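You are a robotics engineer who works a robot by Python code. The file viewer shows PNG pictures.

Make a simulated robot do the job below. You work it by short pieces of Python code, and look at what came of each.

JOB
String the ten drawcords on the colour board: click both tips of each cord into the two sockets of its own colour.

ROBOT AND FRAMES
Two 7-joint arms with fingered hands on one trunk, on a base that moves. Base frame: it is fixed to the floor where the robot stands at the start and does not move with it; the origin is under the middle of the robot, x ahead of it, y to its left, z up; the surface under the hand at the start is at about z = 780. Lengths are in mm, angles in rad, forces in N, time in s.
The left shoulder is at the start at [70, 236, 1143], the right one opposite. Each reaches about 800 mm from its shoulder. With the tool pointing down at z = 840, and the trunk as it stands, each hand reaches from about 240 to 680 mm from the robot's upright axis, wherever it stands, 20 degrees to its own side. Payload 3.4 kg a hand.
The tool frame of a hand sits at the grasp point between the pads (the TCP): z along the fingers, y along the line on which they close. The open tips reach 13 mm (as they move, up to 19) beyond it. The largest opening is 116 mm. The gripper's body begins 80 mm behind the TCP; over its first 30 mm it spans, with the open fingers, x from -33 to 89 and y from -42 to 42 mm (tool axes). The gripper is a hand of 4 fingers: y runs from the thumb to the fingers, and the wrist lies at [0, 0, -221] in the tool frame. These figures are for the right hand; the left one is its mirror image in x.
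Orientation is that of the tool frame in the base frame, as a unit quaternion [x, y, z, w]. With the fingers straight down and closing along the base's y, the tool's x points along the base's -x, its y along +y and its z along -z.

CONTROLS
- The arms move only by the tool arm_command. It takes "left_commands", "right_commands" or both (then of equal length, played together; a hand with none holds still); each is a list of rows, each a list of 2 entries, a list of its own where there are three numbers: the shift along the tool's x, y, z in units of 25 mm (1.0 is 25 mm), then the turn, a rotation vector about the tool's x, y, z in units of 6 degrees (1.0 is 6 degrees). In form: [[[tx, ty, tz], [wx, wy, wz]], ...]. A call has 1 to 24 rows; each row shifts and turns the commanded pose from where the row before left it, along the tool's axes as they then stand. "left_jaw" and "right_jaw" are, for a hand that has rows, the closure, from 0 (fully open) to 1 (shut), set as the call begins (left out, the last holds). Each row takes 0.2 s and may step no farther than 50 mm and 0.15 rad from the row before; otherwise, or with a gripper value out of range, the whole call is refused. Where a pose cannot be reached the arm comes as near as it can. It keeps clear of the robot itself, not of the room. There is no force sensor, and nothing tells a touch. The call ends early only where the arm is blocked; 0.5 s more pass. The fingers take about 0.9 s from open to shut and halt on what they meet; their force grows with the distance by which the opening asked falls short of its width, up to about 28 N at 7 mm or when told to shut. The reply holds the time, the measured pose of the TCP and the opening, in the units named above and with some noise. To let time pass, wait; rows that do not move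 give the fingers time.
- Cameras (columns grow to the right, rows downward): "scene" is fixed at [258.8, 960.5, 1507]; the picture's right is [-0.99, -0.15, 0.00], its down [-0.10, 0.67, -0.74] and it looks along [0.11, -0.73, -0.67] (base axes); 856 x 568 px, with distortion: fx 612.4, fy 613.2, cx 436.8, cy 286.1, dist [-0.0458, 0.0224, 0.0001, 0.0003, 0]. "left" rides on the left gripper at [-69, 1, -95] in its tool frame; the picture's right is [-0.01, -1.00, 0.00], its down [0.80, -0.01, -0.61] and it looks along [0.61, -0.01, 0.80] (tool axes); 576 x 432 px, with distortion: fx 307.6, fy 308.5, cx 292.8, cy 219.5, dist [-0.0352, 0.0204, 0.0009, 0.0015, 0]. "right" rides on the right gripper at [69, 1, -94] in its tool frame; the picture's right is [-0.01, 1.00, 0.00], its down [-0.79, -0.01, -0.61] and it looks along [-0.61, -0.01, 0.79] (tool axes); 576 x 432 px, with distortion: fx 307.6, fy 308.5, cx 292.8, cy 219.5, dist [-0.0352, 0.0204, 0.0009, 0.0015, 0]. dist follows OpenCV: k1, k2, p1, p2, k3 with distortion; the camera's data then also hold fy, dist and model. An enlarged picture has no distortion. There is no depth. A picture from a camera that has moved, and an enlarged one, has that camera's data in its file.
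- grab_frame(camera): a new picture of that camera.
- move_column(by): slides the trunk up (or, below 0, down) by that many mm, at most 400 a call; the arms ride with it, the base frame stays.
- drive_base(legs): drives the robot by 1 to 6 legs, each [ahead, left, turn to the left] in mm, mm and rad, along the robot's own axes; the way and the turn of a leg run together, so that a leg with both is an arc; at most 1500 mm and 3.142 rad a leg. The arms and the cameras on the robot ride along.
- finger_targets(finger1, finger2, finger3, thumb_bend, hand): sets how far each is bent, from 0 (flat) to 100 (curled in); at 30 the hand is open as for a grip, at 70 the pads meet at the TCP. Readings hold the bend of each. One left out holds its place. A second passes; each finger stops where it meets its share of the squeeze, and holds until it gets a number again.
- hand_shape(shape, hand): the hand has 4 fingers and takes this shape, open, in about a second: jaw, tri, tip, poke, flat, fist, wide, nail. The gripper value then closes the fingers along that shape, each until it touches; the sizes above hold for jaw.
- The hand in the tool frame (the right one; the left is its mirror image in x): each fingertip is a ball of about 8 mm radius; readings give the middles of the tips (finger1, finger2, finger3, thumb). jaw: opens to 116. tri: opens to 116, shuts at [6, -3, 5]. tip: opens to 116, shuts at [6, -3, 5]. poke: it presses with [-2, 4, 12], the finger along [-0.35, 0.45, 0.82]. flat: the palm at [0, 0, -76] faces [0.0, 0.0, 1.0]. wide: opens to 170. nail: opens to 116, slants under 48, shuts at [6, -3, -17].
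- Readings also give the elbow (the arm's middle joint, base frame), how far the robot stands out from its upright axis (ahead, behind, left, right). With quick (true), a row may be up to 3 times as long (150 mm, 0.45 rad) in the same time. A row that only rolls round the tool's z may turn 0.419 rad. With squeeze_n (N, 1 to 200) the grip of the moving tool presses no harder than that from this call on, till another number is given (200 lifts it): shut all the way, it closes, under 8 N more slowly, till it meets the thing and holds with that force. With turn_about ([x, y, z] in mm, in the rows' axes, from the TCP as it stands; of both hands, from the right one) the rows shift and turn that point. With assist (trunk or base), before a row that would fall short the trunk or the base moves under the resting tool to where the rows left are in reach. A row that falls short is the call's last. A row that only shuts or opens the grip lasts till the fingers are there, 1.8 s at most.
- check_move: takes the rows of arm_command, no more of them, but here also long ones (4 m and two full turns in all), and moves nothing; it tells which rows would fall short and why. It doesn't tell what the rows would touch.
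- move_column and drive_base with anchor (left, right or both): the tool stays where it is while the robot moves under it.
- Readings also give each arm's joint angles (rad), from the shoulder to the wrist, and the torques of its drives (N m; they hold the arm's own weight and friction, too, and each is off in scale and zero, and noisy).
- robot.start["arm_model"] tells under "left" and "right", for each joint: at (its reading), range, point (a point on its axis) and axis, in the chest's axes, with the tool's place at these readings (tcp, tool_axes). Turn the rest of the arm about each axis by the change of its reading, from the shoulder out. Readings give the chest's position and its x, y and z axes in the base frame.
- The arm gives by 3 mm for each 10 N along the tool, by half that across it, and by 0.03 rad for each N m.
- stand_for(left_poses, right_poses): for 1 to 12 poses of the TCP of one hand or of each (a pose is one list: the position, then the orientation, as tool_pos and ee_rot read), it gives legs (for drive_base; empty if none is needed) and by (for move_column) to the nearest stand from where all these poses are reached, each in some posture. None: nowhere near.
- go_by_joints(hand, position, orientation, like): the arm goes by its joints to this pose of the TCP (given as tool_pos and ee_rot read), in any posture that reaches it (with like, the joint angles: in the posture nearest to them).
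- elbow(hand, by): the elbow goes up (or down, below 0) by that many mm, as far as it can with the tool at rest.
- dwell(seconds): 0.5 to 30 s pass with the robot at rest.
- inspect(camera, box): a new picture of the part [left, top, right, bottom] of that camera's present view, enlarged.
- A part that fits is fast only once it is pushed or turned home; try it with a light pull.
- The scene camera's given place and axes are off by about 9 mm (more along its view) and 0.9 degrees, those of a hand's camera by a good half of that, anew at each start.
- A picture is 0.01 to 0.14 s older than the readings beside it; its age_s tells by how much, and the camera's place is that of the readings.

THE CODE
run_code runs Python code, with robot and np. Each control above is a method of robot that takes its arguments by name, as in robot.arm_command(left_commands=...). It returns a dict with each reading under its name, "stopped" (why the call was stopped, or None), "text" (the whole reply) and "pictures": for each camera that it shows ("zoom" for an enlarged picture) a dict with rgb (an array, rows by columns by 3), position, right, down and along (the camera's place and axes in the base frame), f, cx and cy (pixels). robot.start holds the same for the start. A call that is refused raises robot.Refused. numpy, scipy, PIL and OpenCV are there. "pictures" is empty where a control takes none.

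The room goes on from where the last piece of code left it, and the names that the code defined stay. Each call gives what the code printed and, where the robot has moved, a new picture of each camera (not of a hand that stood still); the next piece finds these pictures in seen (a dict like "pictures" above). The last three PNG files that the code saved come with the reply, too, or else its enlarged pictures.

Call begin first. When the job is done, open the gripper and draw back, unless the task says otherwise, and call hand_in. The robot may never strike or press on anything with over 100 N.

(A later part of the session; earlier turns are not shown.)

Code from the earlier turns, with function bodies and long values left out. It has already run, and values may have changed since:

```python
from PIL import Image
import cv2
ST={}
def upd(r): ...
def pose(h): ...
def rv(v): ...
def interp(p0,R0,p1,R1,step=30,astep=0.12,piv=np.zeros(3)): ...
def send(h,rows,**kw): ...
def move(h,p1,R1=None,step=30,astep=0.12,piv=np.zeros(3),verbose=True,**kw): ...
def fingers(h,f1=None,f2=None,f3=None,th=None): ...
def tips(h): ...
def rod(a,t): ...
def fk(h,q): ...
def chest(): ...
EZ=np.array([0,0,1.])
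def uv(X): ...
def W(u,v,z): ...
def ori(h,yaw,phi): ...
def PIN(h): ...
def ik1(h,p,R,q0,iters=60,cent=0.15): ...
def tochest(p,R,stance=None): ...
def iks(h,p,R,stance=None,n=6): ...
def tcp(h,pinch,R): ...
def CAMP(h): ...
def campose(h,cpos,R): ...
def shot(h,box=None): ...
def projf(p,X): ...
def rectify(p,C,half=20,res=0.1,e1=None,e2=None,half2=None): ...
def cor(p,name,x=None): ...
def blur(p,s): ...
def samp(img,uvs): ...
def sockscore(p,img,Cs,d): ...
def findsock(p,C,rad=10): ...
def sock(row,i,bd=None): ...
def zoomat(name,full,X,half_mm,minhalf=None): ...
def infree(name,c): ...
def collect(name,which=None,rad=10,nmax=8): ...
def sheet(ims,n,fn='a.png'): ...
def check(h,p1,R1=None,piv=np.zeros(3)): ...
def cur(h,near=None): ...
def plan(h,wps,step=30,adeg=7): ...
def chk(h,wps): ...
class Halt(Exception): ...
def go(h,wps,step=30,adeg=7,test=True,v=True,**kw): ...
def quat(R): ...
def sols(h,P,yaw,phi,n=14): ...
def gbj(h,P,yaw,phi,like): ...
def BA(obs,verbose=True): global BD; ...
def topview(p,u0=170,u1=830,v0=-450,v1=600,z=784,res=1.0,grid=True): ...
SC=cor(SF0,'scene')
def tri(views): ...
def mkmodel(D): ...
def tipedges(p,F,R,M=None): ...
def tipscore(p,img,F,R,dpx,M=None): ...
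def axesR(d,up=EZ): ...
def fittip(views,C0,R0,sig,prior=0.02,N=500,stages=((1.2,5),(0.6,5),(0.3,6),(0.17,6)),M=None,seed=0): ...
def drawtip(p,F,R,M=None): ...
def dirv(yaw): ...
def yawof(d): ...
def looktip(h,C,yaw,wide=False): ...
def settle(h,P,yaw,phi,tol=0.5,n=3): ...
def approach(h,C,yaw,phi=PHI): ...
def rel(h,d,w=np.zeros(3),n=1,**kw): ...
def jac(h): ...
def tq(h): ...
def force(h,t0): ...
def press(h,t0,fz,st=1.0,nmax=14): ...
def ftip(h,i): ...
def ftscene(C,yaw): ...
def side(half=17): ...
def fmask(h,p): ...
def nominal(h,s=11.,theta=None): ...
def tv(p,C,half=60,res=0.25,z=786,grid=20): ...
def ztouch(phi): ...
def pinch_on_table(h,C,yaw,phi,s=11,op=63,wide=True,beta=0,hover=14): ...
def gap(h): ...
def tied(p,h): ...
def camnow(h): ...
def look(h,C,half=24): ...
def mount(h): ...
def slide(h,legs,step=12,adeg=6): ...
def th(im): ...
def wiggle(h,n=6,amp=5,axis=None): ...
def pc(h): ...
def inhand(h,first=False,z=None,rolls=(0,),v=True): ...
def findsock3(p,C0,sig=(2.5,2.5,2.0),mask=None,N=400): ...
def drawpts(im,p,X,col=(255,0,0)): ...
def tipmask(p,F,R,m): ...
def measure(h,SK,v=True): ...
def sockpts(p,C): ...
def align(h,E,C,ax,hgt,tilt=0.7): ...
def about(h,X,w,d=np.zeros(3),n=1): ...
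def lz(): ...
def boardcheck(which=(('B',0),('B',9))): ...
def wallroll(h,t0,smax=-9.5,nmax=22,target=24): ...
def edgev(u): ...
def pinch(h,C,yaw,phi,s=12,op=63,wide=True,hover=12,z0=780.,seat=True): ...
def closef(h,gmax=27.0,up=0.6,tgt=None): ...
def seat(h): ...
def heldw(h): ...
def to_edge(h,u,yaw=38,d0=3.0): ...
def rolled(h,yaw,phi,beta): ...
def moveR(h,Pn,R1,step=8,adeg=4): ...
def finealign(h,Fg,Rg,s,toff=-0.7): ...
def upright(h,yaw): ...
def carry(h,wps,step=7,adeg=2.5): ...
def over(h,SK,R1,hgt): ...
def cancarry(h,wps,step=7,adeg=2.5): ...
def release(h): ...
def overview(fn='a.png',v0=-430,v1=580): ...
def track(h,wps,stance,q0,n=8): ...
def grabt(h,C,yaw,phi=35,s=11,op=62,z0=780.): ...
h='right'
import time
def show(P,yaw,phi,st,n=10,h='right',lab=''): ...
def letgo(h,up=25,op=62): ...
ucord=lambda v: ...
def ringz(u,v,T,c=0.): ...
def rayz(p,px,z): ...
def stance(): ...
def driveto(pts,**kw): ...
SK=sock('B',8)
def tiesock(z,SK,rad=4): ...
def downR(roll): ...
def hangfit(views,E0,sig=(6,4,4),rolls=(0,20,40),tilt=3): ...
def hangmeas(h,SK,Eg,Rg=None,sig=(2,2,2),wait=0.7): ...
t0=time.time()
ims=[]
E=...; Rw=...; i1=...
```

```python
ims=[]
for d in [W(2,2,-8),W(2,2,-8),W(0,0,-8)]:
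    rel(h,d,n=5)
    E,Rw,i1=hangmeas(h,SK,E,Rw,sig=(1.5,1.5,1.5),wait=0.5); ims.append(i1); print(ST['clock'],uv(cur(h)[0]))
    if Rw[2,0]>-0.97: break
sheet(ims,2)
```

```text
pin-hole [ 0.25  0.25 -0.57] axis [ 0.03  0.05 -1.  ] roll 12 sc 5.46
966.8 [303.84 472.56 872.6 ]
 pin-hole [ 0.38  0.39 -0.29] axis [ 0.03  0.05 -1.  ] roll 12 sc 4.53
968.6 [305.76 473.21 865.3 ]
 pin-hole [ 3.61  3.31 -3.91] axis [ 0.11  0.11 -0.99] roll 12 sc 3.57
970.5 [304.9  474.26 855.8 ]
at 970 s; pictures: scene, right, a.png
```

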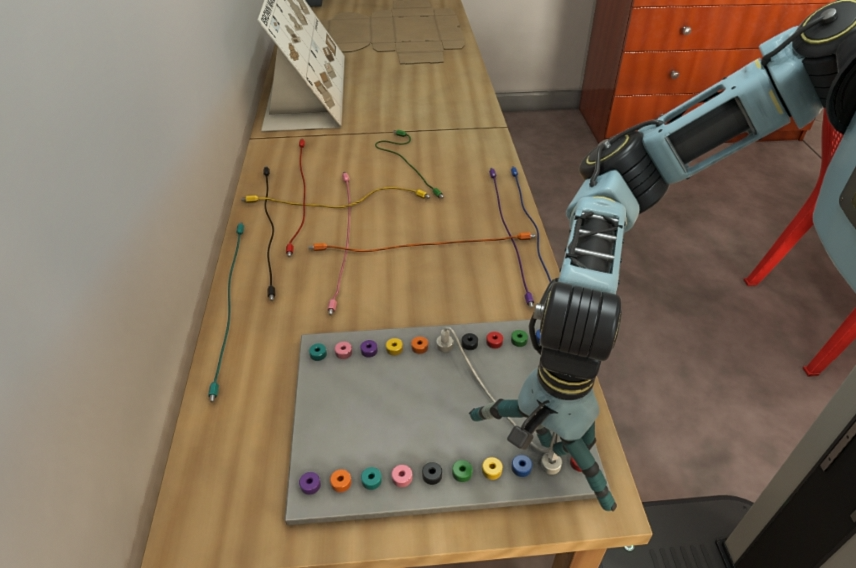

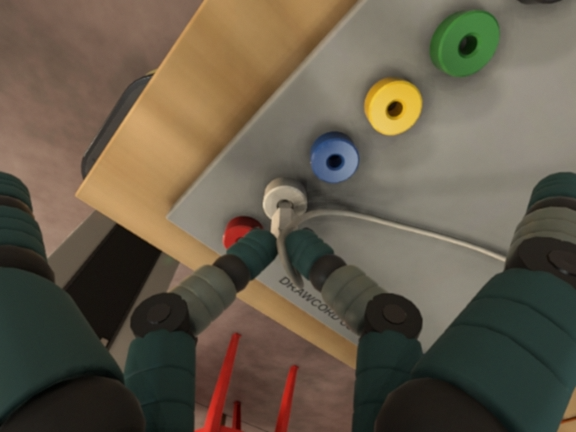

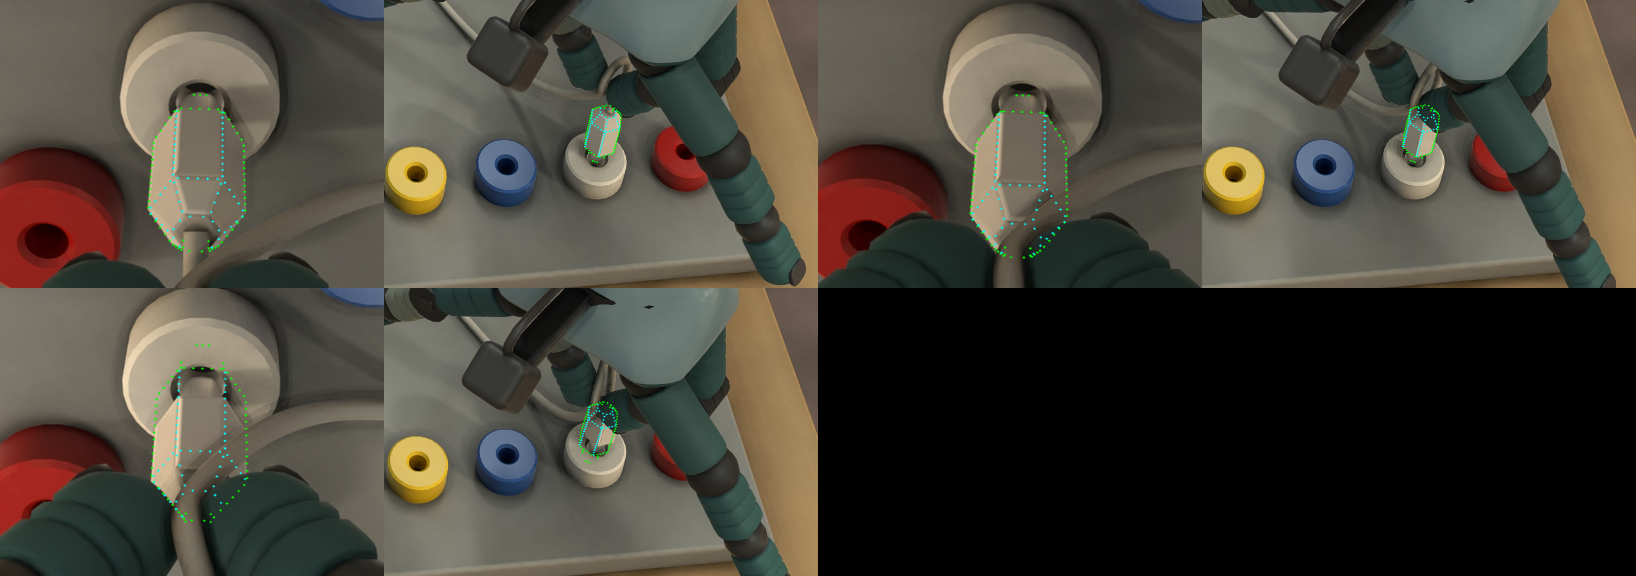

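```python
E0=SK+W(0.3,0.3,-0.6); Rg=axesR(W(0.03,0.05,-1),dirv(42)); 
fingers(h,f2=66,f3=66); print(gap(h))
fingers(h,f2=62,f3=62); print(gap(h))
go(h,[(SK+W(0,0,52),14,-5)],step=4,adeg=3)
E,Rw,i1=hangmeas(h,SK,E0,Rg,sig=(1,1,1),wait=0); Image.fromarray(i1).save('a.png')
```

```text
27.1
38.099999999999994
right pinch [297.68 466.97 857.77] err [ 0.1   0.37 -0.22] yaw 14.1 phi -4.7 q [ 0.78  0.17 -1.1   1.5   0.83 -1.78  2.4 ] elb [ 168.  220. 1055.]
 pin-hole [0.27 0.34 0.  ] axis [ 0.    0.04 -1.  ] roll 10 sc 3.91
at 975 s; pictures: scene, right, a.png
```

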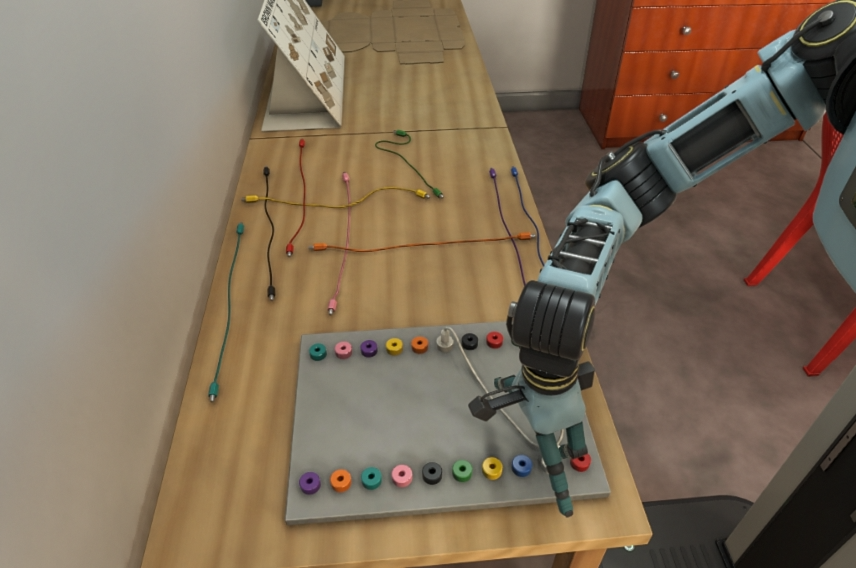

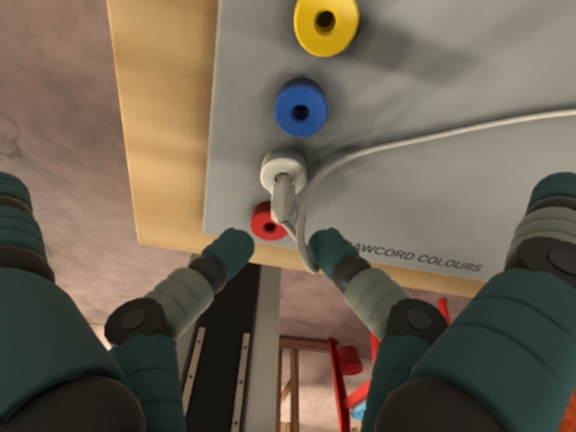

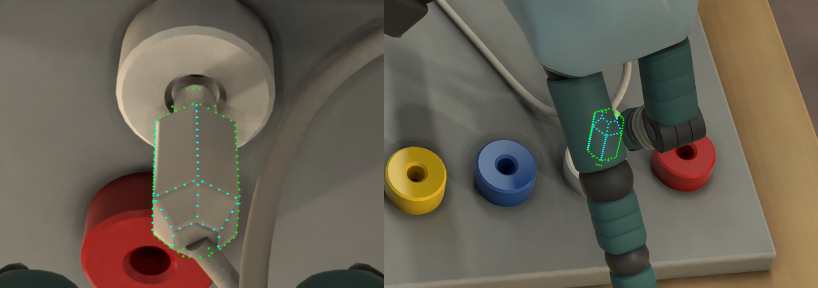

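```python
F=E-10*Rw[:,0]; G=F-14*Rw[:,0]
P,R=pose(h); rel(h,G-(P+R@pc(h)),n=6)
ims=[look(h,SK+14*EZ,28)['rgb']]
closef(h,up=0,tgt=71); fingers(h,f2=74,f3=74); print(gap(h),uv(cur(h)[0]))
ims.append(look(h,SK+14*EZ,28)['rgb'])
t0=tq(h)
for k in range(12):
    rel(h,-1.3*EZ); f=force(h,t0); print(k,uv(cur(h)[0]),f,gap(h))
    if f[2]<-16: break
ims.append(look(h,SK+14*EZ,28)['rgb'])
sheet(ims,3)
```

```text
closed 0 [-18.9  11.1   5.8 -19.1 -13.4   6.2]
23.1 [299.21 464.97 831.77]
0 [298.56 465.24 831.77] [-0.21  1.65 -2.57] 23.1
1 [297.36 463.79 829.77] [-0.11  1.91 -3.68] 23.1
2 [297.63 464.85 829.37] [-0.32  2.04 -4.53] 23.1
3 [299.17 465.56 828.61] [ 0.17  1.47 -4.04] 23.1
4 [299.29 465.63 828.41] [-0.42  1.82 -6.28] 23.1
5 [298.88 466.05 825.91] [-0.47  1.84 -7.67] 23.1
6 [299.18 464.83 826.35] [-0.32  1.89 -8.68] 23.1
7 [299.07 465.59 825.01] [-1.1  -0.17 -5.71] 23.1
8 [298.71 465.38 823.7 ] [-1.05 -0.39 -6.99] 23.1
9 [298.71 465.79 823.4 ] [-0.5   1.19 -7.74] 23.1
10 [299.22 466.59 820.8 ] [ -1.34  -0.2  -10.55] 21.6
11 [299.16 465.56 820.65] [ -1.38   0.47 -12.44] 21.6
at 984 s; pictures: scene, right, a.png
```

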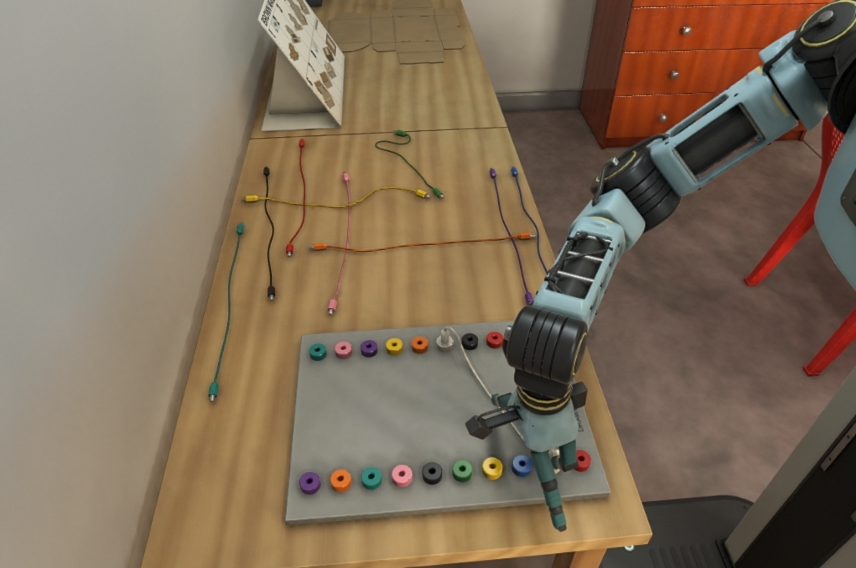

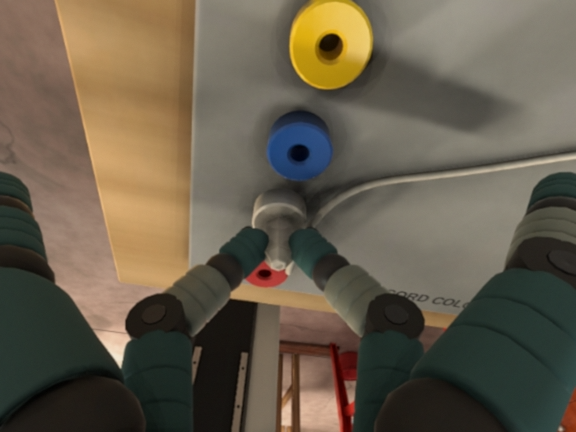

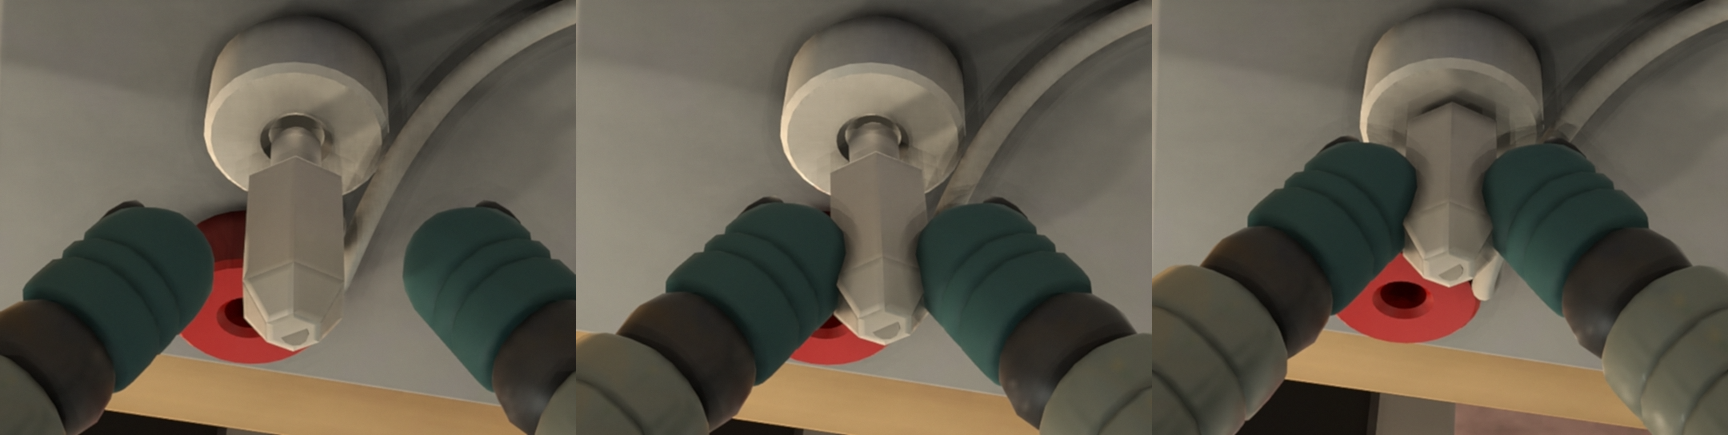

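```python
for k in range(2):
    rel(h,-1.3*EZ); f=force(h,t0); print(k,uv(cur(h)[0]),f,gap(h))
    if f[2]<-16: break
ims=[look(h,SK+14*EZ,28)['rgb']]
for k in range(8):
    rel(h,1.3*EZ); f=force(h,t0); print('up',k,uv(cur(h)[0]),f,gap(h))
    if f[2]>4: break
ims.append(look(h,SK+14*EZ,28)['rgb'])
rel(h,-1.5*EZ)
fingers(h,f2=60,f3=60); rel(h,60*EZ,n=4)
z=zoomat('scene',SC,SK+10*EZ,30); go(h,[(SK+W(0,-40,100),60,20)])
z=zoomat('scene',SC,SK+10*EZ,30); a2,o2,s2=tiesock(z,SK); F,Rw,sc,mu=fittip([a2],SK+10*EZ,Rw,[1.5,.3,.3,10,2,2]); print(uv(F-SK),sc)
ims.append(cv2.resize(drawtip(a2,F,Rw),(651,432))); sheet(ims,3)
```

```text
0 [299.75 467.06 819.95] [ -1.45   0.37 -11.77] 21.6
1 [299.11 464.96 818.85] [ -1.4    0.45 -13.05] 21.9
up 0 [299.01 464.98 818.55] [-1.67 -1.55 -8.66] 21.9
up 1 [298.99 464.88 818.85] [-1.74 -1.49 -6.34] 21.9
up 2 [299.   464.89 819.1 ] [-1.78 -1.54 -4.03] 21.6
up 3 [298.91 466.98 820.2 ] [-1.88 -1.72 -1.62] 21.6
up 4 [298.84 466.85 820.61] [-1.91 -2.35  0.53] 21.6
up 5 [298.4  465.52 821.21] [-1.81 -2.56  2.76] 21.6
up 6 [298.23 465.66 821.37] [-1.25 -2.43  5.16] 21.6
right pinch [297.11 426.02 904.02] err [-0.46 -0.58 -1.97] yaw 60.4 phi 20.2 q [ 0.74  0.62 -1.09  2.05  0.91 -1.44  1.71] elb [ 134.  104. 1072.]
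[-0.74  0.15  2.26] 5.197548064991677
at 993 s; pictures: scene, right, a.png
```

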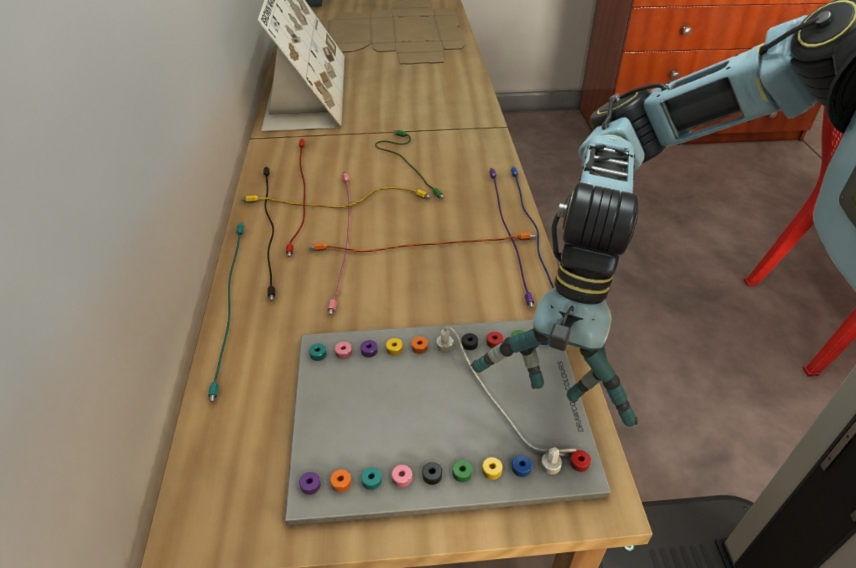

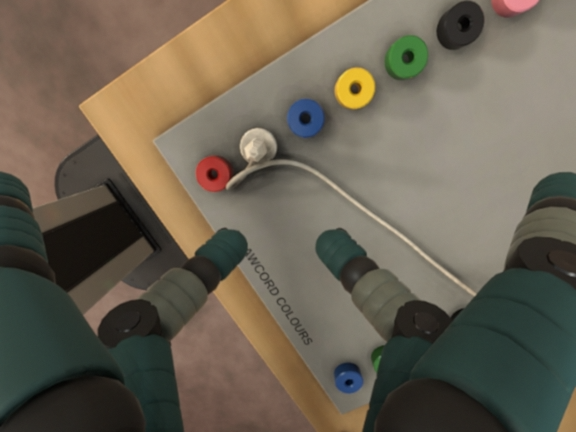

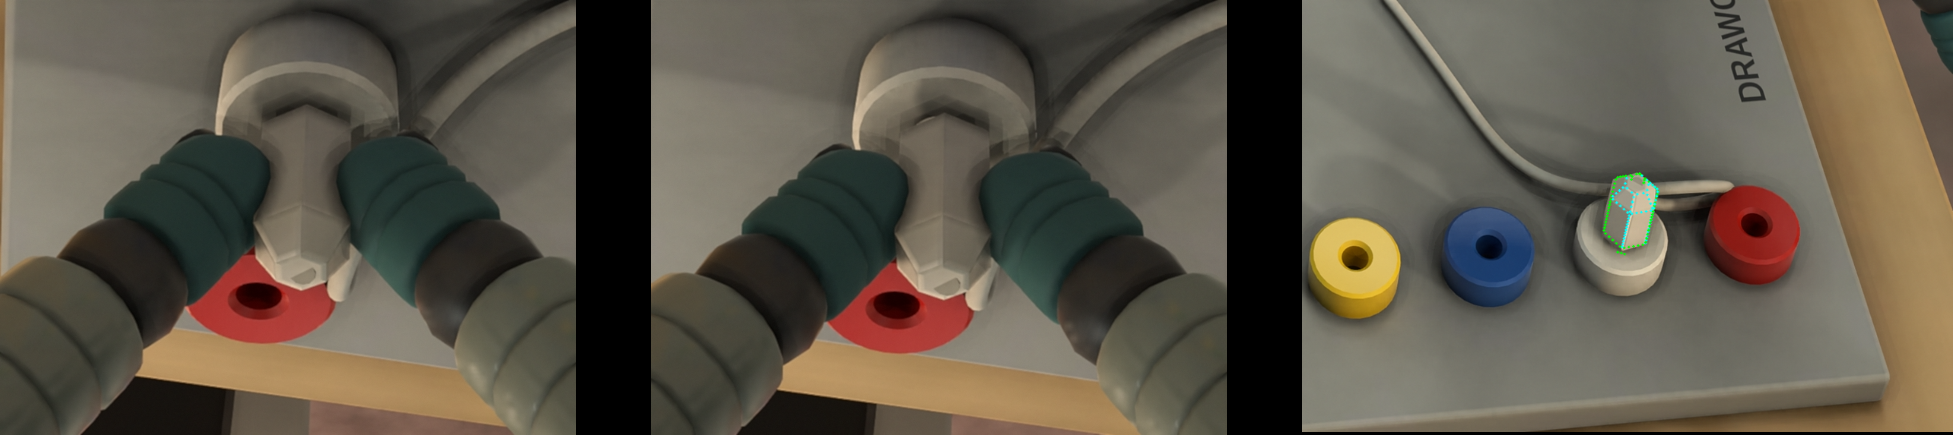

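```python
def seated(SK,h=None,half=20):
    vs=[tiesock(zoomat('scene',SC,SK+10*EZ,30),SK,2)[0]]
    if h: vs.append(tiesock(look(h,SK+10*EZ,half),SK)[0])
    best=None
    for k,ro in enumerate((0,20,40)):
        o=fittip(vs,SK+10.5*EZ,downR(ro),[2.5,.15,.15,10,1,1],prior=0.01,N=200,stages=((0.8,3),(0.4,4),(0.2,5)),seed=k)
        if best is None or o[2]>best[2]: best=o
    F,Rw,sc,mu=best; print(' shoulder-socket',uv(F-SK),'axis',uv(Rw[:,0]),'sc %.2f'%sc)
    return (F-SK)[2],np.hstack([cv2.resize(v_['rgb'],(int(v_['rgb'].shape[1]*432/v_['rgb'].shape[0]),432)) for v_ in vs])
go(h,[(SK+W(-20,-35,50),60,-10)])
d1,i1=seated(SK,h)
S5=sock('A',5)
go(h,[(SK+W(0,-60,100),60,0),(S5+W(-20,-35,100),60,0),(S5+W(-20,-35,50),60,-10)])
d2,i2=seated(S5,h)
sheet([i1,i2],1)
```

```text
right pinch [277.56 430.44 856.31] err [-0.02 -1.17  0.32] yaw 59.8 phi -10.1 q [ 0.88  0.25 -1.3   1.58  0.94 -1.81  1.75] elb [ 179.  202. 1073.]
 shoulder-socket [-0.52  0.17  3.29] axis [-0.01 -0.01 -1.  ] sc 5.05
right pinch [396.69 214.09 857.91] err [0.81 1.09 1.92] yaw 60.0 phi -10.1 q [ 0.94  0.62 -1.13  1.35  0.99 -1.67  1.16] elb [ 165.  102. 1109.]
 shoulder-socket [-0.14 -0.41  0.4 ] axis [ 0.01 -0.03 -1.  ] sc 4.08
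at 997 s; pictures: scene, right, a.png
```

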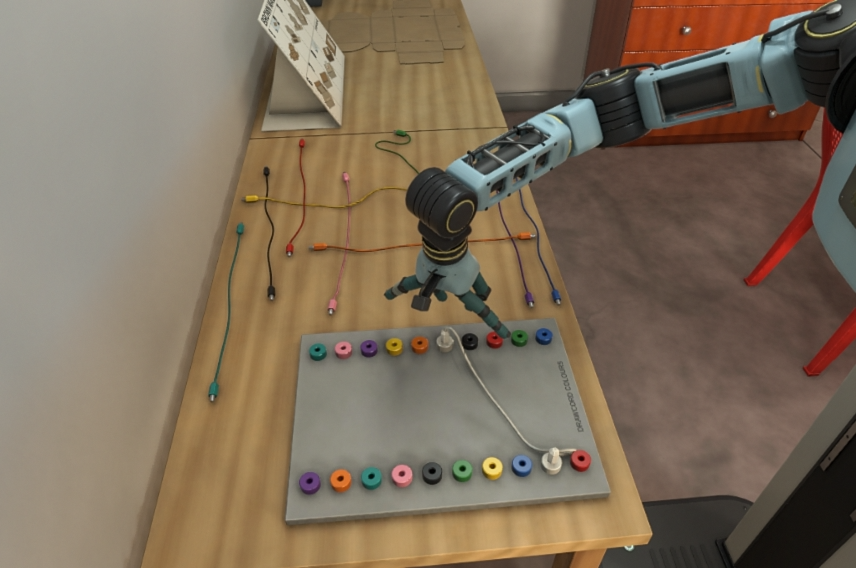

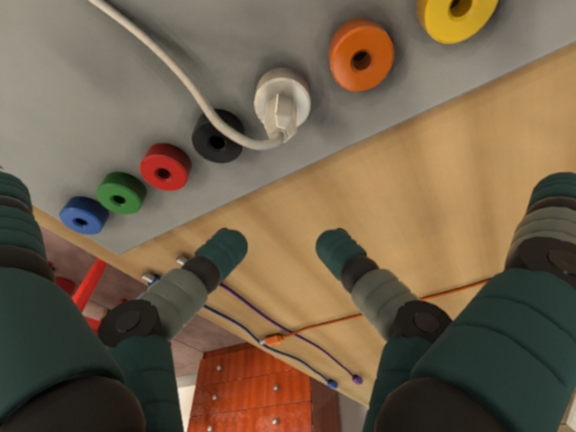

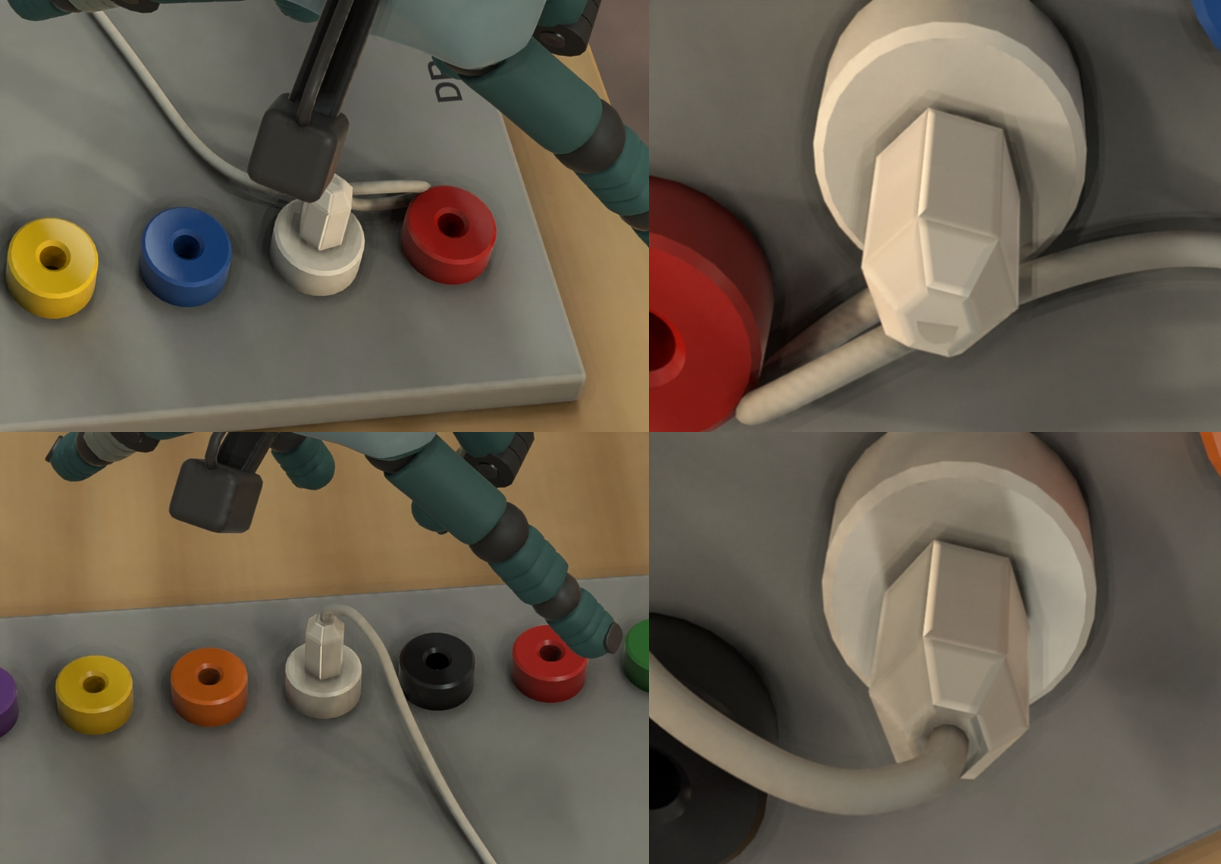

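```python
def topress(h,SK,yaw,phi=-3,fmax=22,z0=42,v=True):
    "press on the tail with the closed finger pair"
    fingers(h,f2=74,f3=74)
    go(h,[(SK+(z0+14)*EZ,yaw,phi)],step=12,v=False)
    P,R=pose(h); z=look(h,SK+12*EZ,30); C,sc=findsock(z,SK,4)
    rel(h,C+z0*EZ-(P+R@pc(h)),n=3); rel(h,-2*EZ); t0=tq(h); log=[]
    for k in range(22):
        rel(h,-1.3*EZ); f=force(h,t0); P,R=pose(h); log.append(((P+R@pc(h))[2]-SK[2],-f[2],gap(h)))
        if -f[2]>fmax or log[-1][0]<24: break
    im=look(h,SK+14*EZ,28)['rgb']
    if v: print(' '.join('%.1f/%.0f'%l[:2] for l in log),'gap',gap(h))
    rel(h,25*EZ,n=4)
    return log,im
go(h,[(S5+W(0,0,70),60,-3)])
l1,i1=topress(h,S5,60)
go(h,[(S5+W(0,0,90),60,-3),(SK+W(0,0,90),60,-3)])
l2,i2=topress(h,SK,60,z0=44)
fingers(h,f2=60,f3=60)
go(h,[(SK+W(-20,-35,50),60,-10)])
d1,i3=seated(SK,h)
sheet([i1,i2,i3[:,-576:]],3)
```

```text
right pinch [415.41 248.63 876.11] err [-0.47  0.63  0.12] yaw 59.8 phi -3.0 q [ 0.97  0.59 -1.09  1.36  1.05 -1.61  1.17] elb [ 172.  110. 1116.]
40.4/-0 38.9/-0 38.8/0 36.6/-0 36.2/1 34.3/3 34.1/3 32.0/4 32.5/4 32.1/8 31.0/9 30.6/12 31.1/14 31.1/17 30.7/17 30.6/21 30.6/25 gap 12.299999999999999
right pinch [295.57 466.   895.73] err [-2.   -0.6  -0.26] yaw 60.3 phi -3.1 q [ 0.92  0.2  -1.22  1.61  0.94 -1.8   1.75] elb [ 187.  216. 1084.]
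40.6/-2 40.8/0 39.3/-1 37.8/-1 36.0/-0 34.2/-0 34.0/0 32.5/-0 32.1/2 31.9/3 30.8/5 30.4/8 29.6/8 30.3/13 30.5/14 30.2/17 29.3/20 29.2/23 gap 11.9
right pinch [277.27 432.14 855.88] err [-0.3   0.53 -0.11] yaw 60.0 phi -9.7 q [ 0.87  0.24 -1.28  1.59  0.92 -1.81  1.74] elb [ 178.  201. 1073.]
 shoulder-socket [-0.82  0.21  1.92] axis [-0.02 -0.01 -1.  ] sc 5.05
at 1031 s; pictures: scene, right, a.png
```

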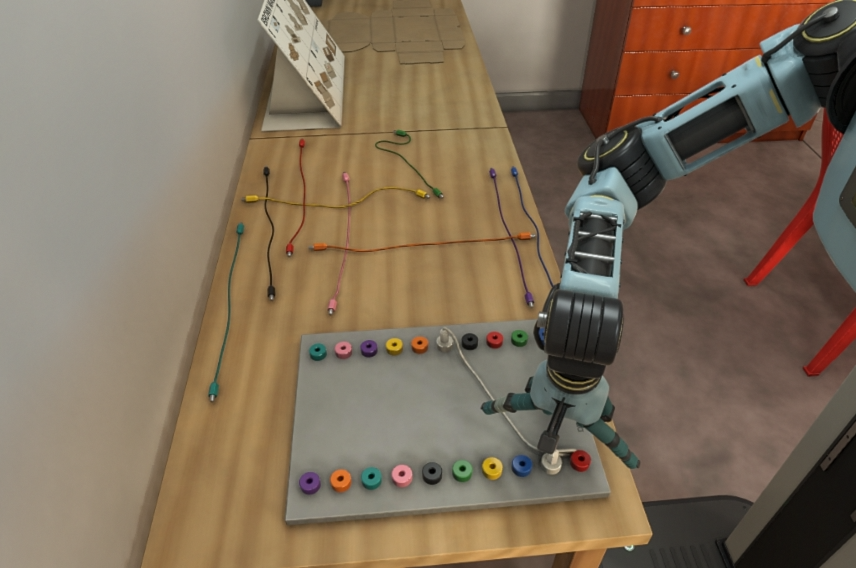

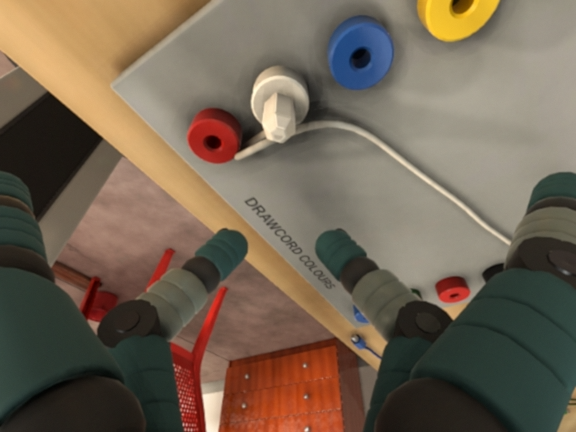

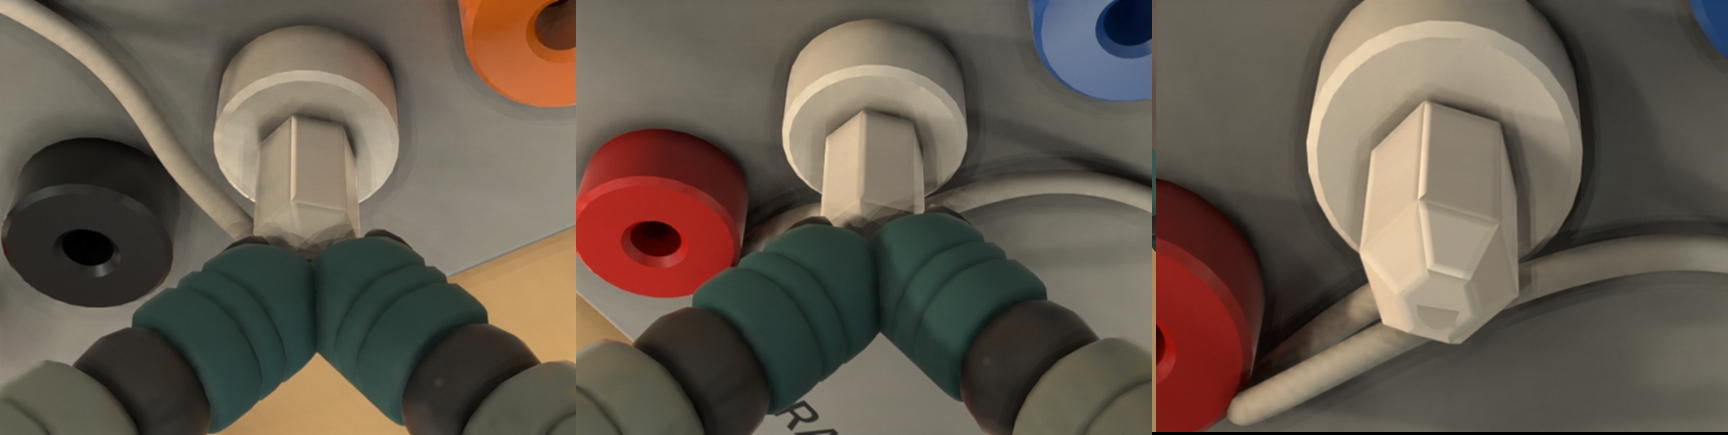

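```python
go(h,[(SK+W(0,0,50),14,-5)],step=10)
fingers(h,f2=63,f3=63)
P,R=pose(h); z=look(h,SK+12*EZ,30); C,sc=findsock(z,SK,4)
rel(h,C+14*EZ-(P+R@pc(h)),n=6)
closef(h,up=0,tgt=71); fingers(h,f2=74,f3=74); print(gap(h),uv(cur(h)[0]))
rel(h,0.7*EZ); t0=tq(h)
def sview():
    z=look(h,SK+6*EZ,16); a,o,s_=tiesock(z,SK); return rectify(a,SK,16,0.1)
ims=[sview()]
for k in range(5):
    rel(h,1.0*EZ); f=force(h,t0); print('up',k,uv(cur(h)[0]),f,gap(h)); ims.append(sview())
    if f[2]>6.5: break
sheet(ims,6)
```

```text
right pinch [297.65 465.99 854.84] err [ 0.08 -0.62 -1.15] yaw 14.2 phi -4.9 q [ 0.79  0.18 -1.11  1.49  0.83 -1.77  2.4 ] elb [ 171.  216. 1055.]
 closed 0 [-19.4  10.1   4.6 -19.7 -13.5   5.9]
25.6 [299.31 466.39 821.04]
up 0 [299.21 466.42 821.64] [-0.    0.01  3.  ] 25.6
up 1 [299.22 466.42 821.7 ] [-0.2   0.18  3.76] 25.6
up 2 [299.05 466.56 823.1 ] [2.2  1.5  5.62] 25.6
up 3 [298.85 466.61 823.2 ] [ 1.2 -0.   6.9] 25.6
at 1040 s; pictures: scene, right, a.png
```

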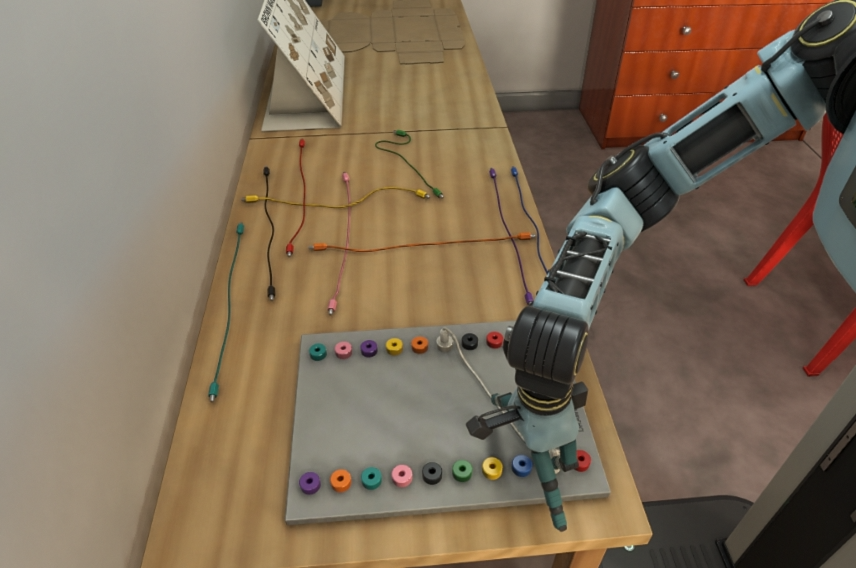

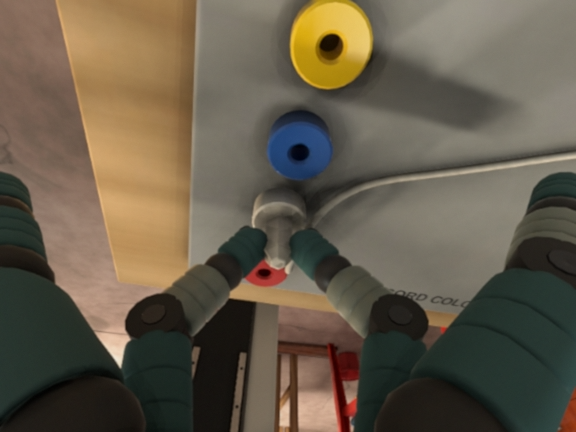

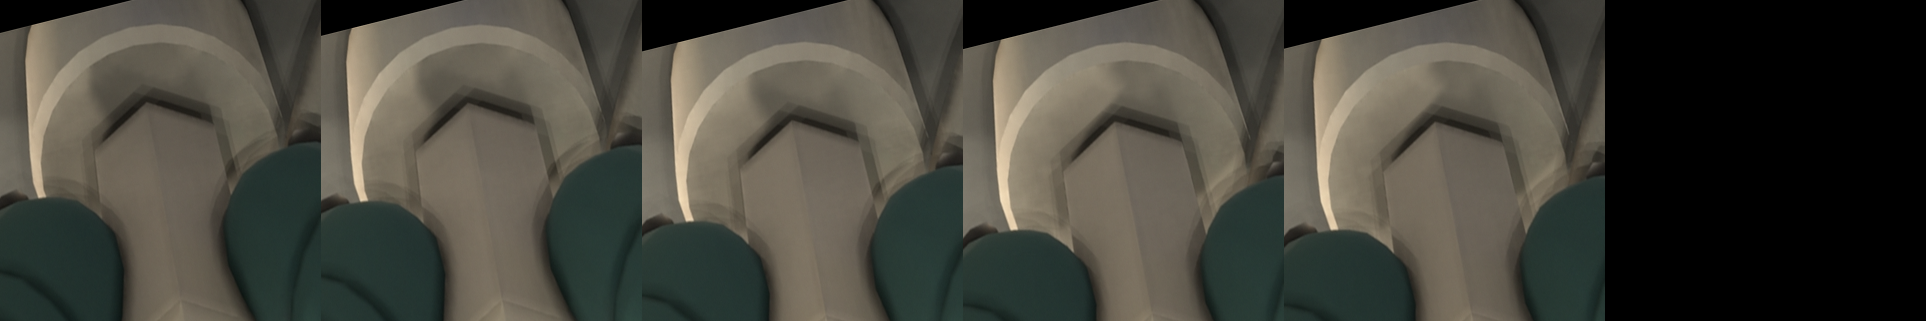

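```python
rel(h,-4*EZ,n=2); print(force(h,t0))
fingers(h,f2=60,f3=60); rel(h,70*EZ,n=4)
go(h,[(W(330,400,920),45,35)])
driveto([(-100,255),(20,255)])
upd(robot.move_column(by=-40))
go(h,[(W(560,0,880),10,60),(W(600,-25,850),0,70)])
print(chest()[0])
overview()
```

```text
[ 0.52  1.92 -1.19]
right pinch [330.55 399.12 921.97] err [ 0.55 -0.88  1.97] yaw 45.1 phi 34.8 q [ 0.63  0.83 -1.01  2.18  0.77 -1.15  1.93] elb [  96.   56. 1084.]
 base (array([-99.58, 254.69]), np.float64(0.0014179169648108614)) pinch [333.09 175.24 919.29]
 base (array([ 15.1, 256. ]), np.float64(-0.002582083035189142)) pinch [453.06 176.69 921.37]
right pinch [598.44 -25.15 849.12] err [-1.56 -0.15 -0.88] yaw 0.2 phi 69.7 q [ 0.    0.69 -0.39  1.82 -0.3  -0.54  2.6 ] elb [ 114. -147.  984.]
[ -44.5  252.8 1199.9]
at 1053 s; pictures: scene, right, left, a.png
```

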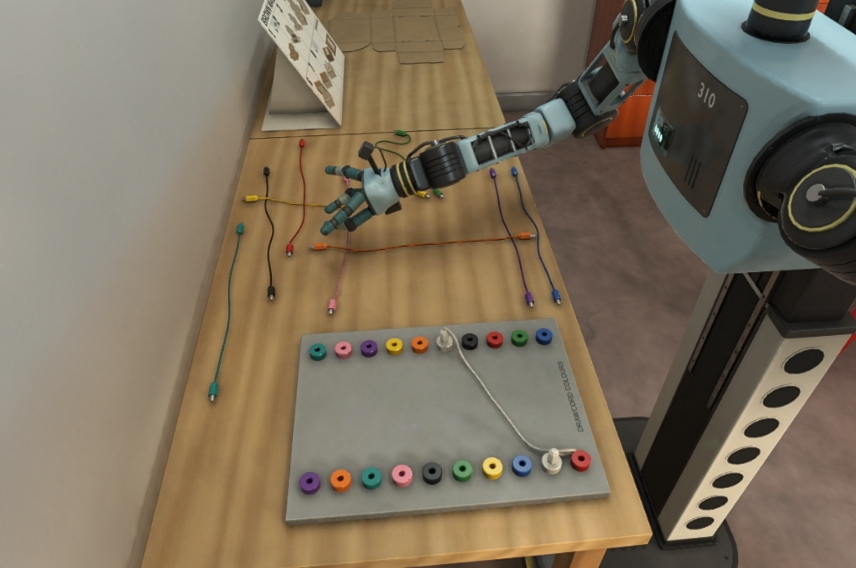

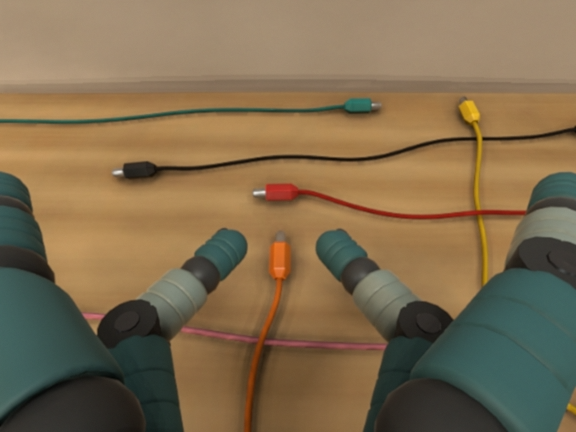

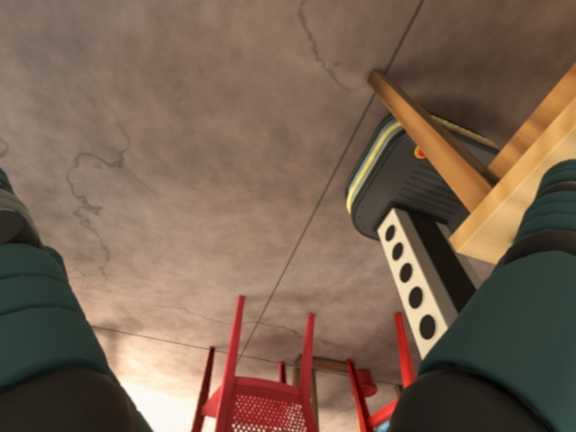

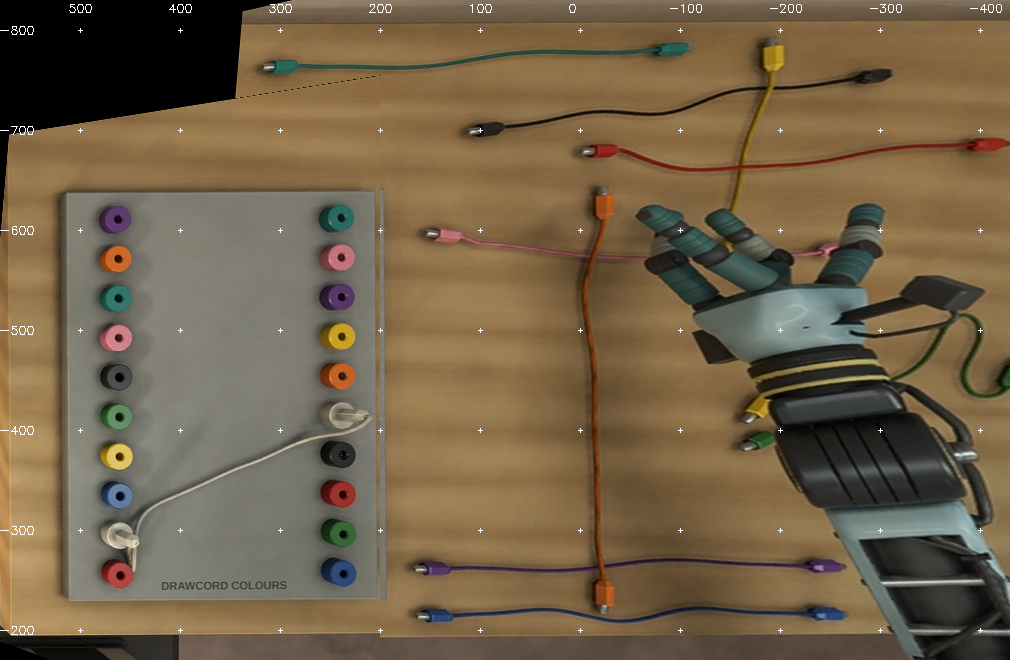

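```python
PHI=80.
y,im,t0=pinch(h,W(625,-25,786),0,80,s=12)
print(gap(h))
if gap(h)>27: closef(h); seat(h)
F,Rw,im2=inhand(h,True)
rel(h,8*EZ,n=3)
F,Rw,im3=inhand(h)
sheet([im,im2,im3],3)
```

```text
tip front [632.78 -21.85 786.19] yaw 0.7 pitch -1.2 roll 0.2 score 4.78
 tip front [634.88 -23.28 786.02] yaw 0.9 pitch -1.0 roll 0.1 score 5.00
 press 7 [622.07 -20.96 785.91] [-0.59 -0.4  -7.68]
 fine [ 0.25 -2.48] closed [-19.1  13.3   6.7 -18.9 -20.    6.5] [ 2.9   0.51 -3.93]
 press 4 [623.6  -23.1  785.82] [  1.59   0.82 -13.73]
34.5
 closed 1 [-19.7  10.5   5.1 -18.9 -14.9   7.7]
 press 4 [623.51 -22.91 785.62] [ 0.49 -0.19 -8.94]
 held: s -12.6 t 0.1 theta 80.3 side 5.0 roll -1.6 gap 24.6 clock 1070.3
 held: s -13.4 t 1.0 theta 79.7 side 1.2 roll -0.3 gap 26.6 clock 1071.4
at 1071 s; pictures: scene, right, a.png
```

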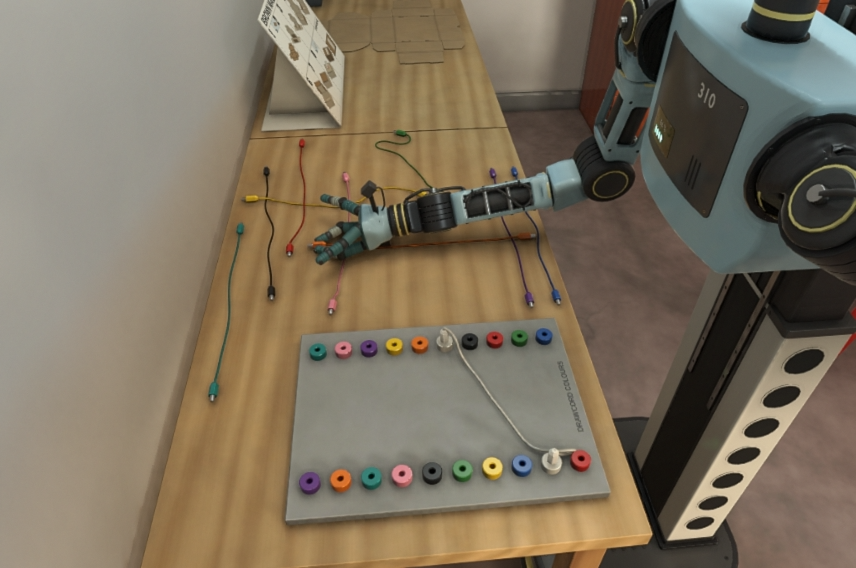

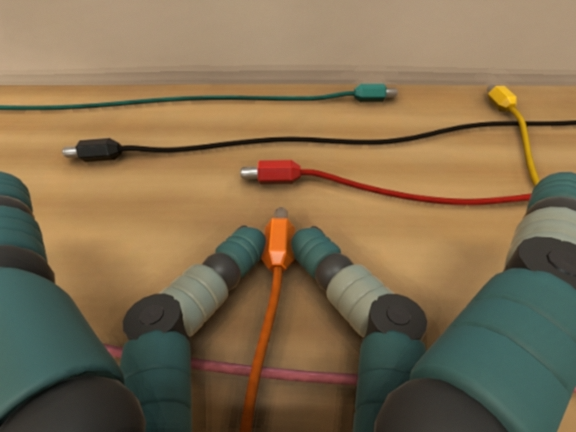

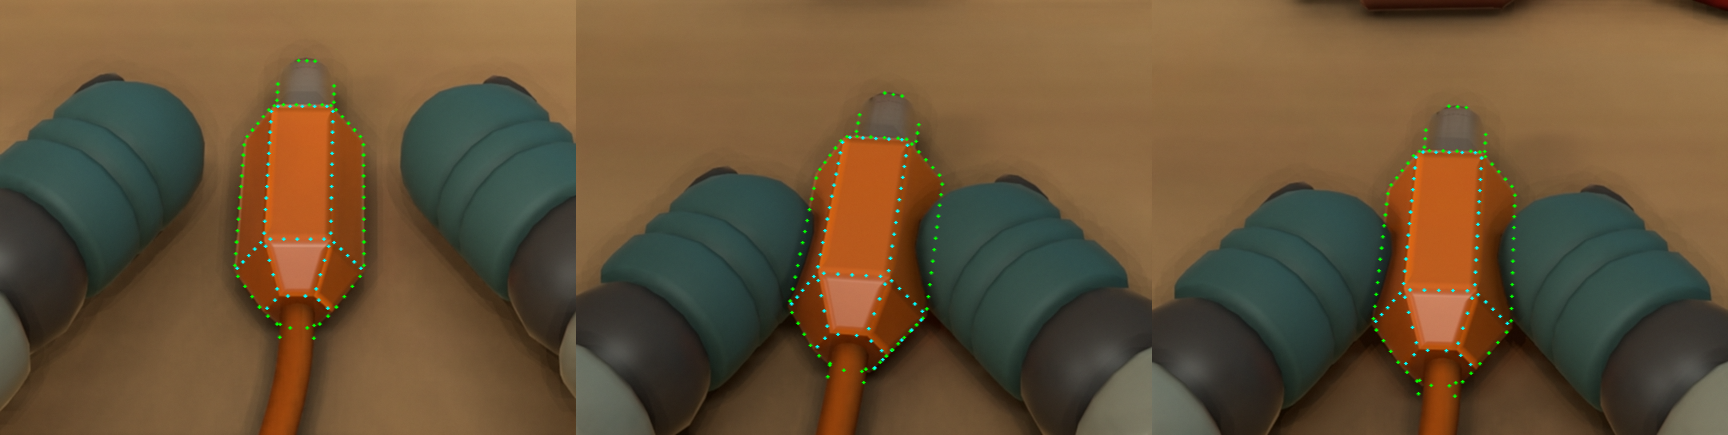

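```python
def hop(h,u,v,z,yaw,step=7):
    "move the held tip (point 10 mm behind its front) to u,v,z with this yaw"
    F,Rw=heldw(h); Q=F-10*Rw[:,0]; y=yawof(Rw[:,0]); y+=360*np.round((yaw-y)/360); T=W(u,v,z)
    P,R=pose(h); Pn=cur(h)[0]; w=np.radians(yaw-y)*EZ
    carry(h,[(T+rv(w)@(Pn-Q),rv(w)@R)],step=step,adeg=2)
    F,Rw,im=inhand(h)
    if gap(h)<20: raise Halt('lost')
    return im
def edgeview(h,u):
    F,Rw=heldw(h); Q=F-10*Rw[:,0]; print(' Q',uv(Q),'yaw %.1f'%yawof(Rw[:,0]))
    z=look(h,Q+10*Rw[:,0],36); im2=drawtip(z,F,Rw)
    return drawpts(im2,z,[W(uu,edgev(uu),794) for uu in np.arange(u-40,u+60,5)])
UR=490
i1=hop(h,550,70,798,20)
i2=hop(h,UR-12,165,806,38)
i3=hop(h,UR,edgev(UR)+3,805,38,step=6)
sheet([i1,i3,edgeview(h,UR)],3)
```

```text
at [546.96  68.74 798.2 ] q [-0.21  0.45 -0.29  1.68 -0.64  0.07  2.56] gap 24.1
 held: s -12.9 t 0.4 theta 80.4 side 5.1 roll -1.2 gap 24.1 clock 1075.6
 at [476.91 161.51 806.  ] q [-0.18  0.65 -0.53  1.8  -0.61  0.18  2.59] gap 24.1
 held: s -12.9 t 0.4 theta 80.4 side 5.0 roll 0.6 gap 24.1 clock 1079.5
 at [487.35 204.88 806.9 ] q [-0.08  0.58 -0.65  1.76 -0.62  0.09  2.58] gap 24.1
 held: s -13.0 t 0.5 theta 80.3 side 5.2 roll 0.8 gap 24.1 clock 1081.4
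 Q [488.87 209.33 806.11] yaw 37.5
at 1081 s; pictures: scene, right, a.png
```

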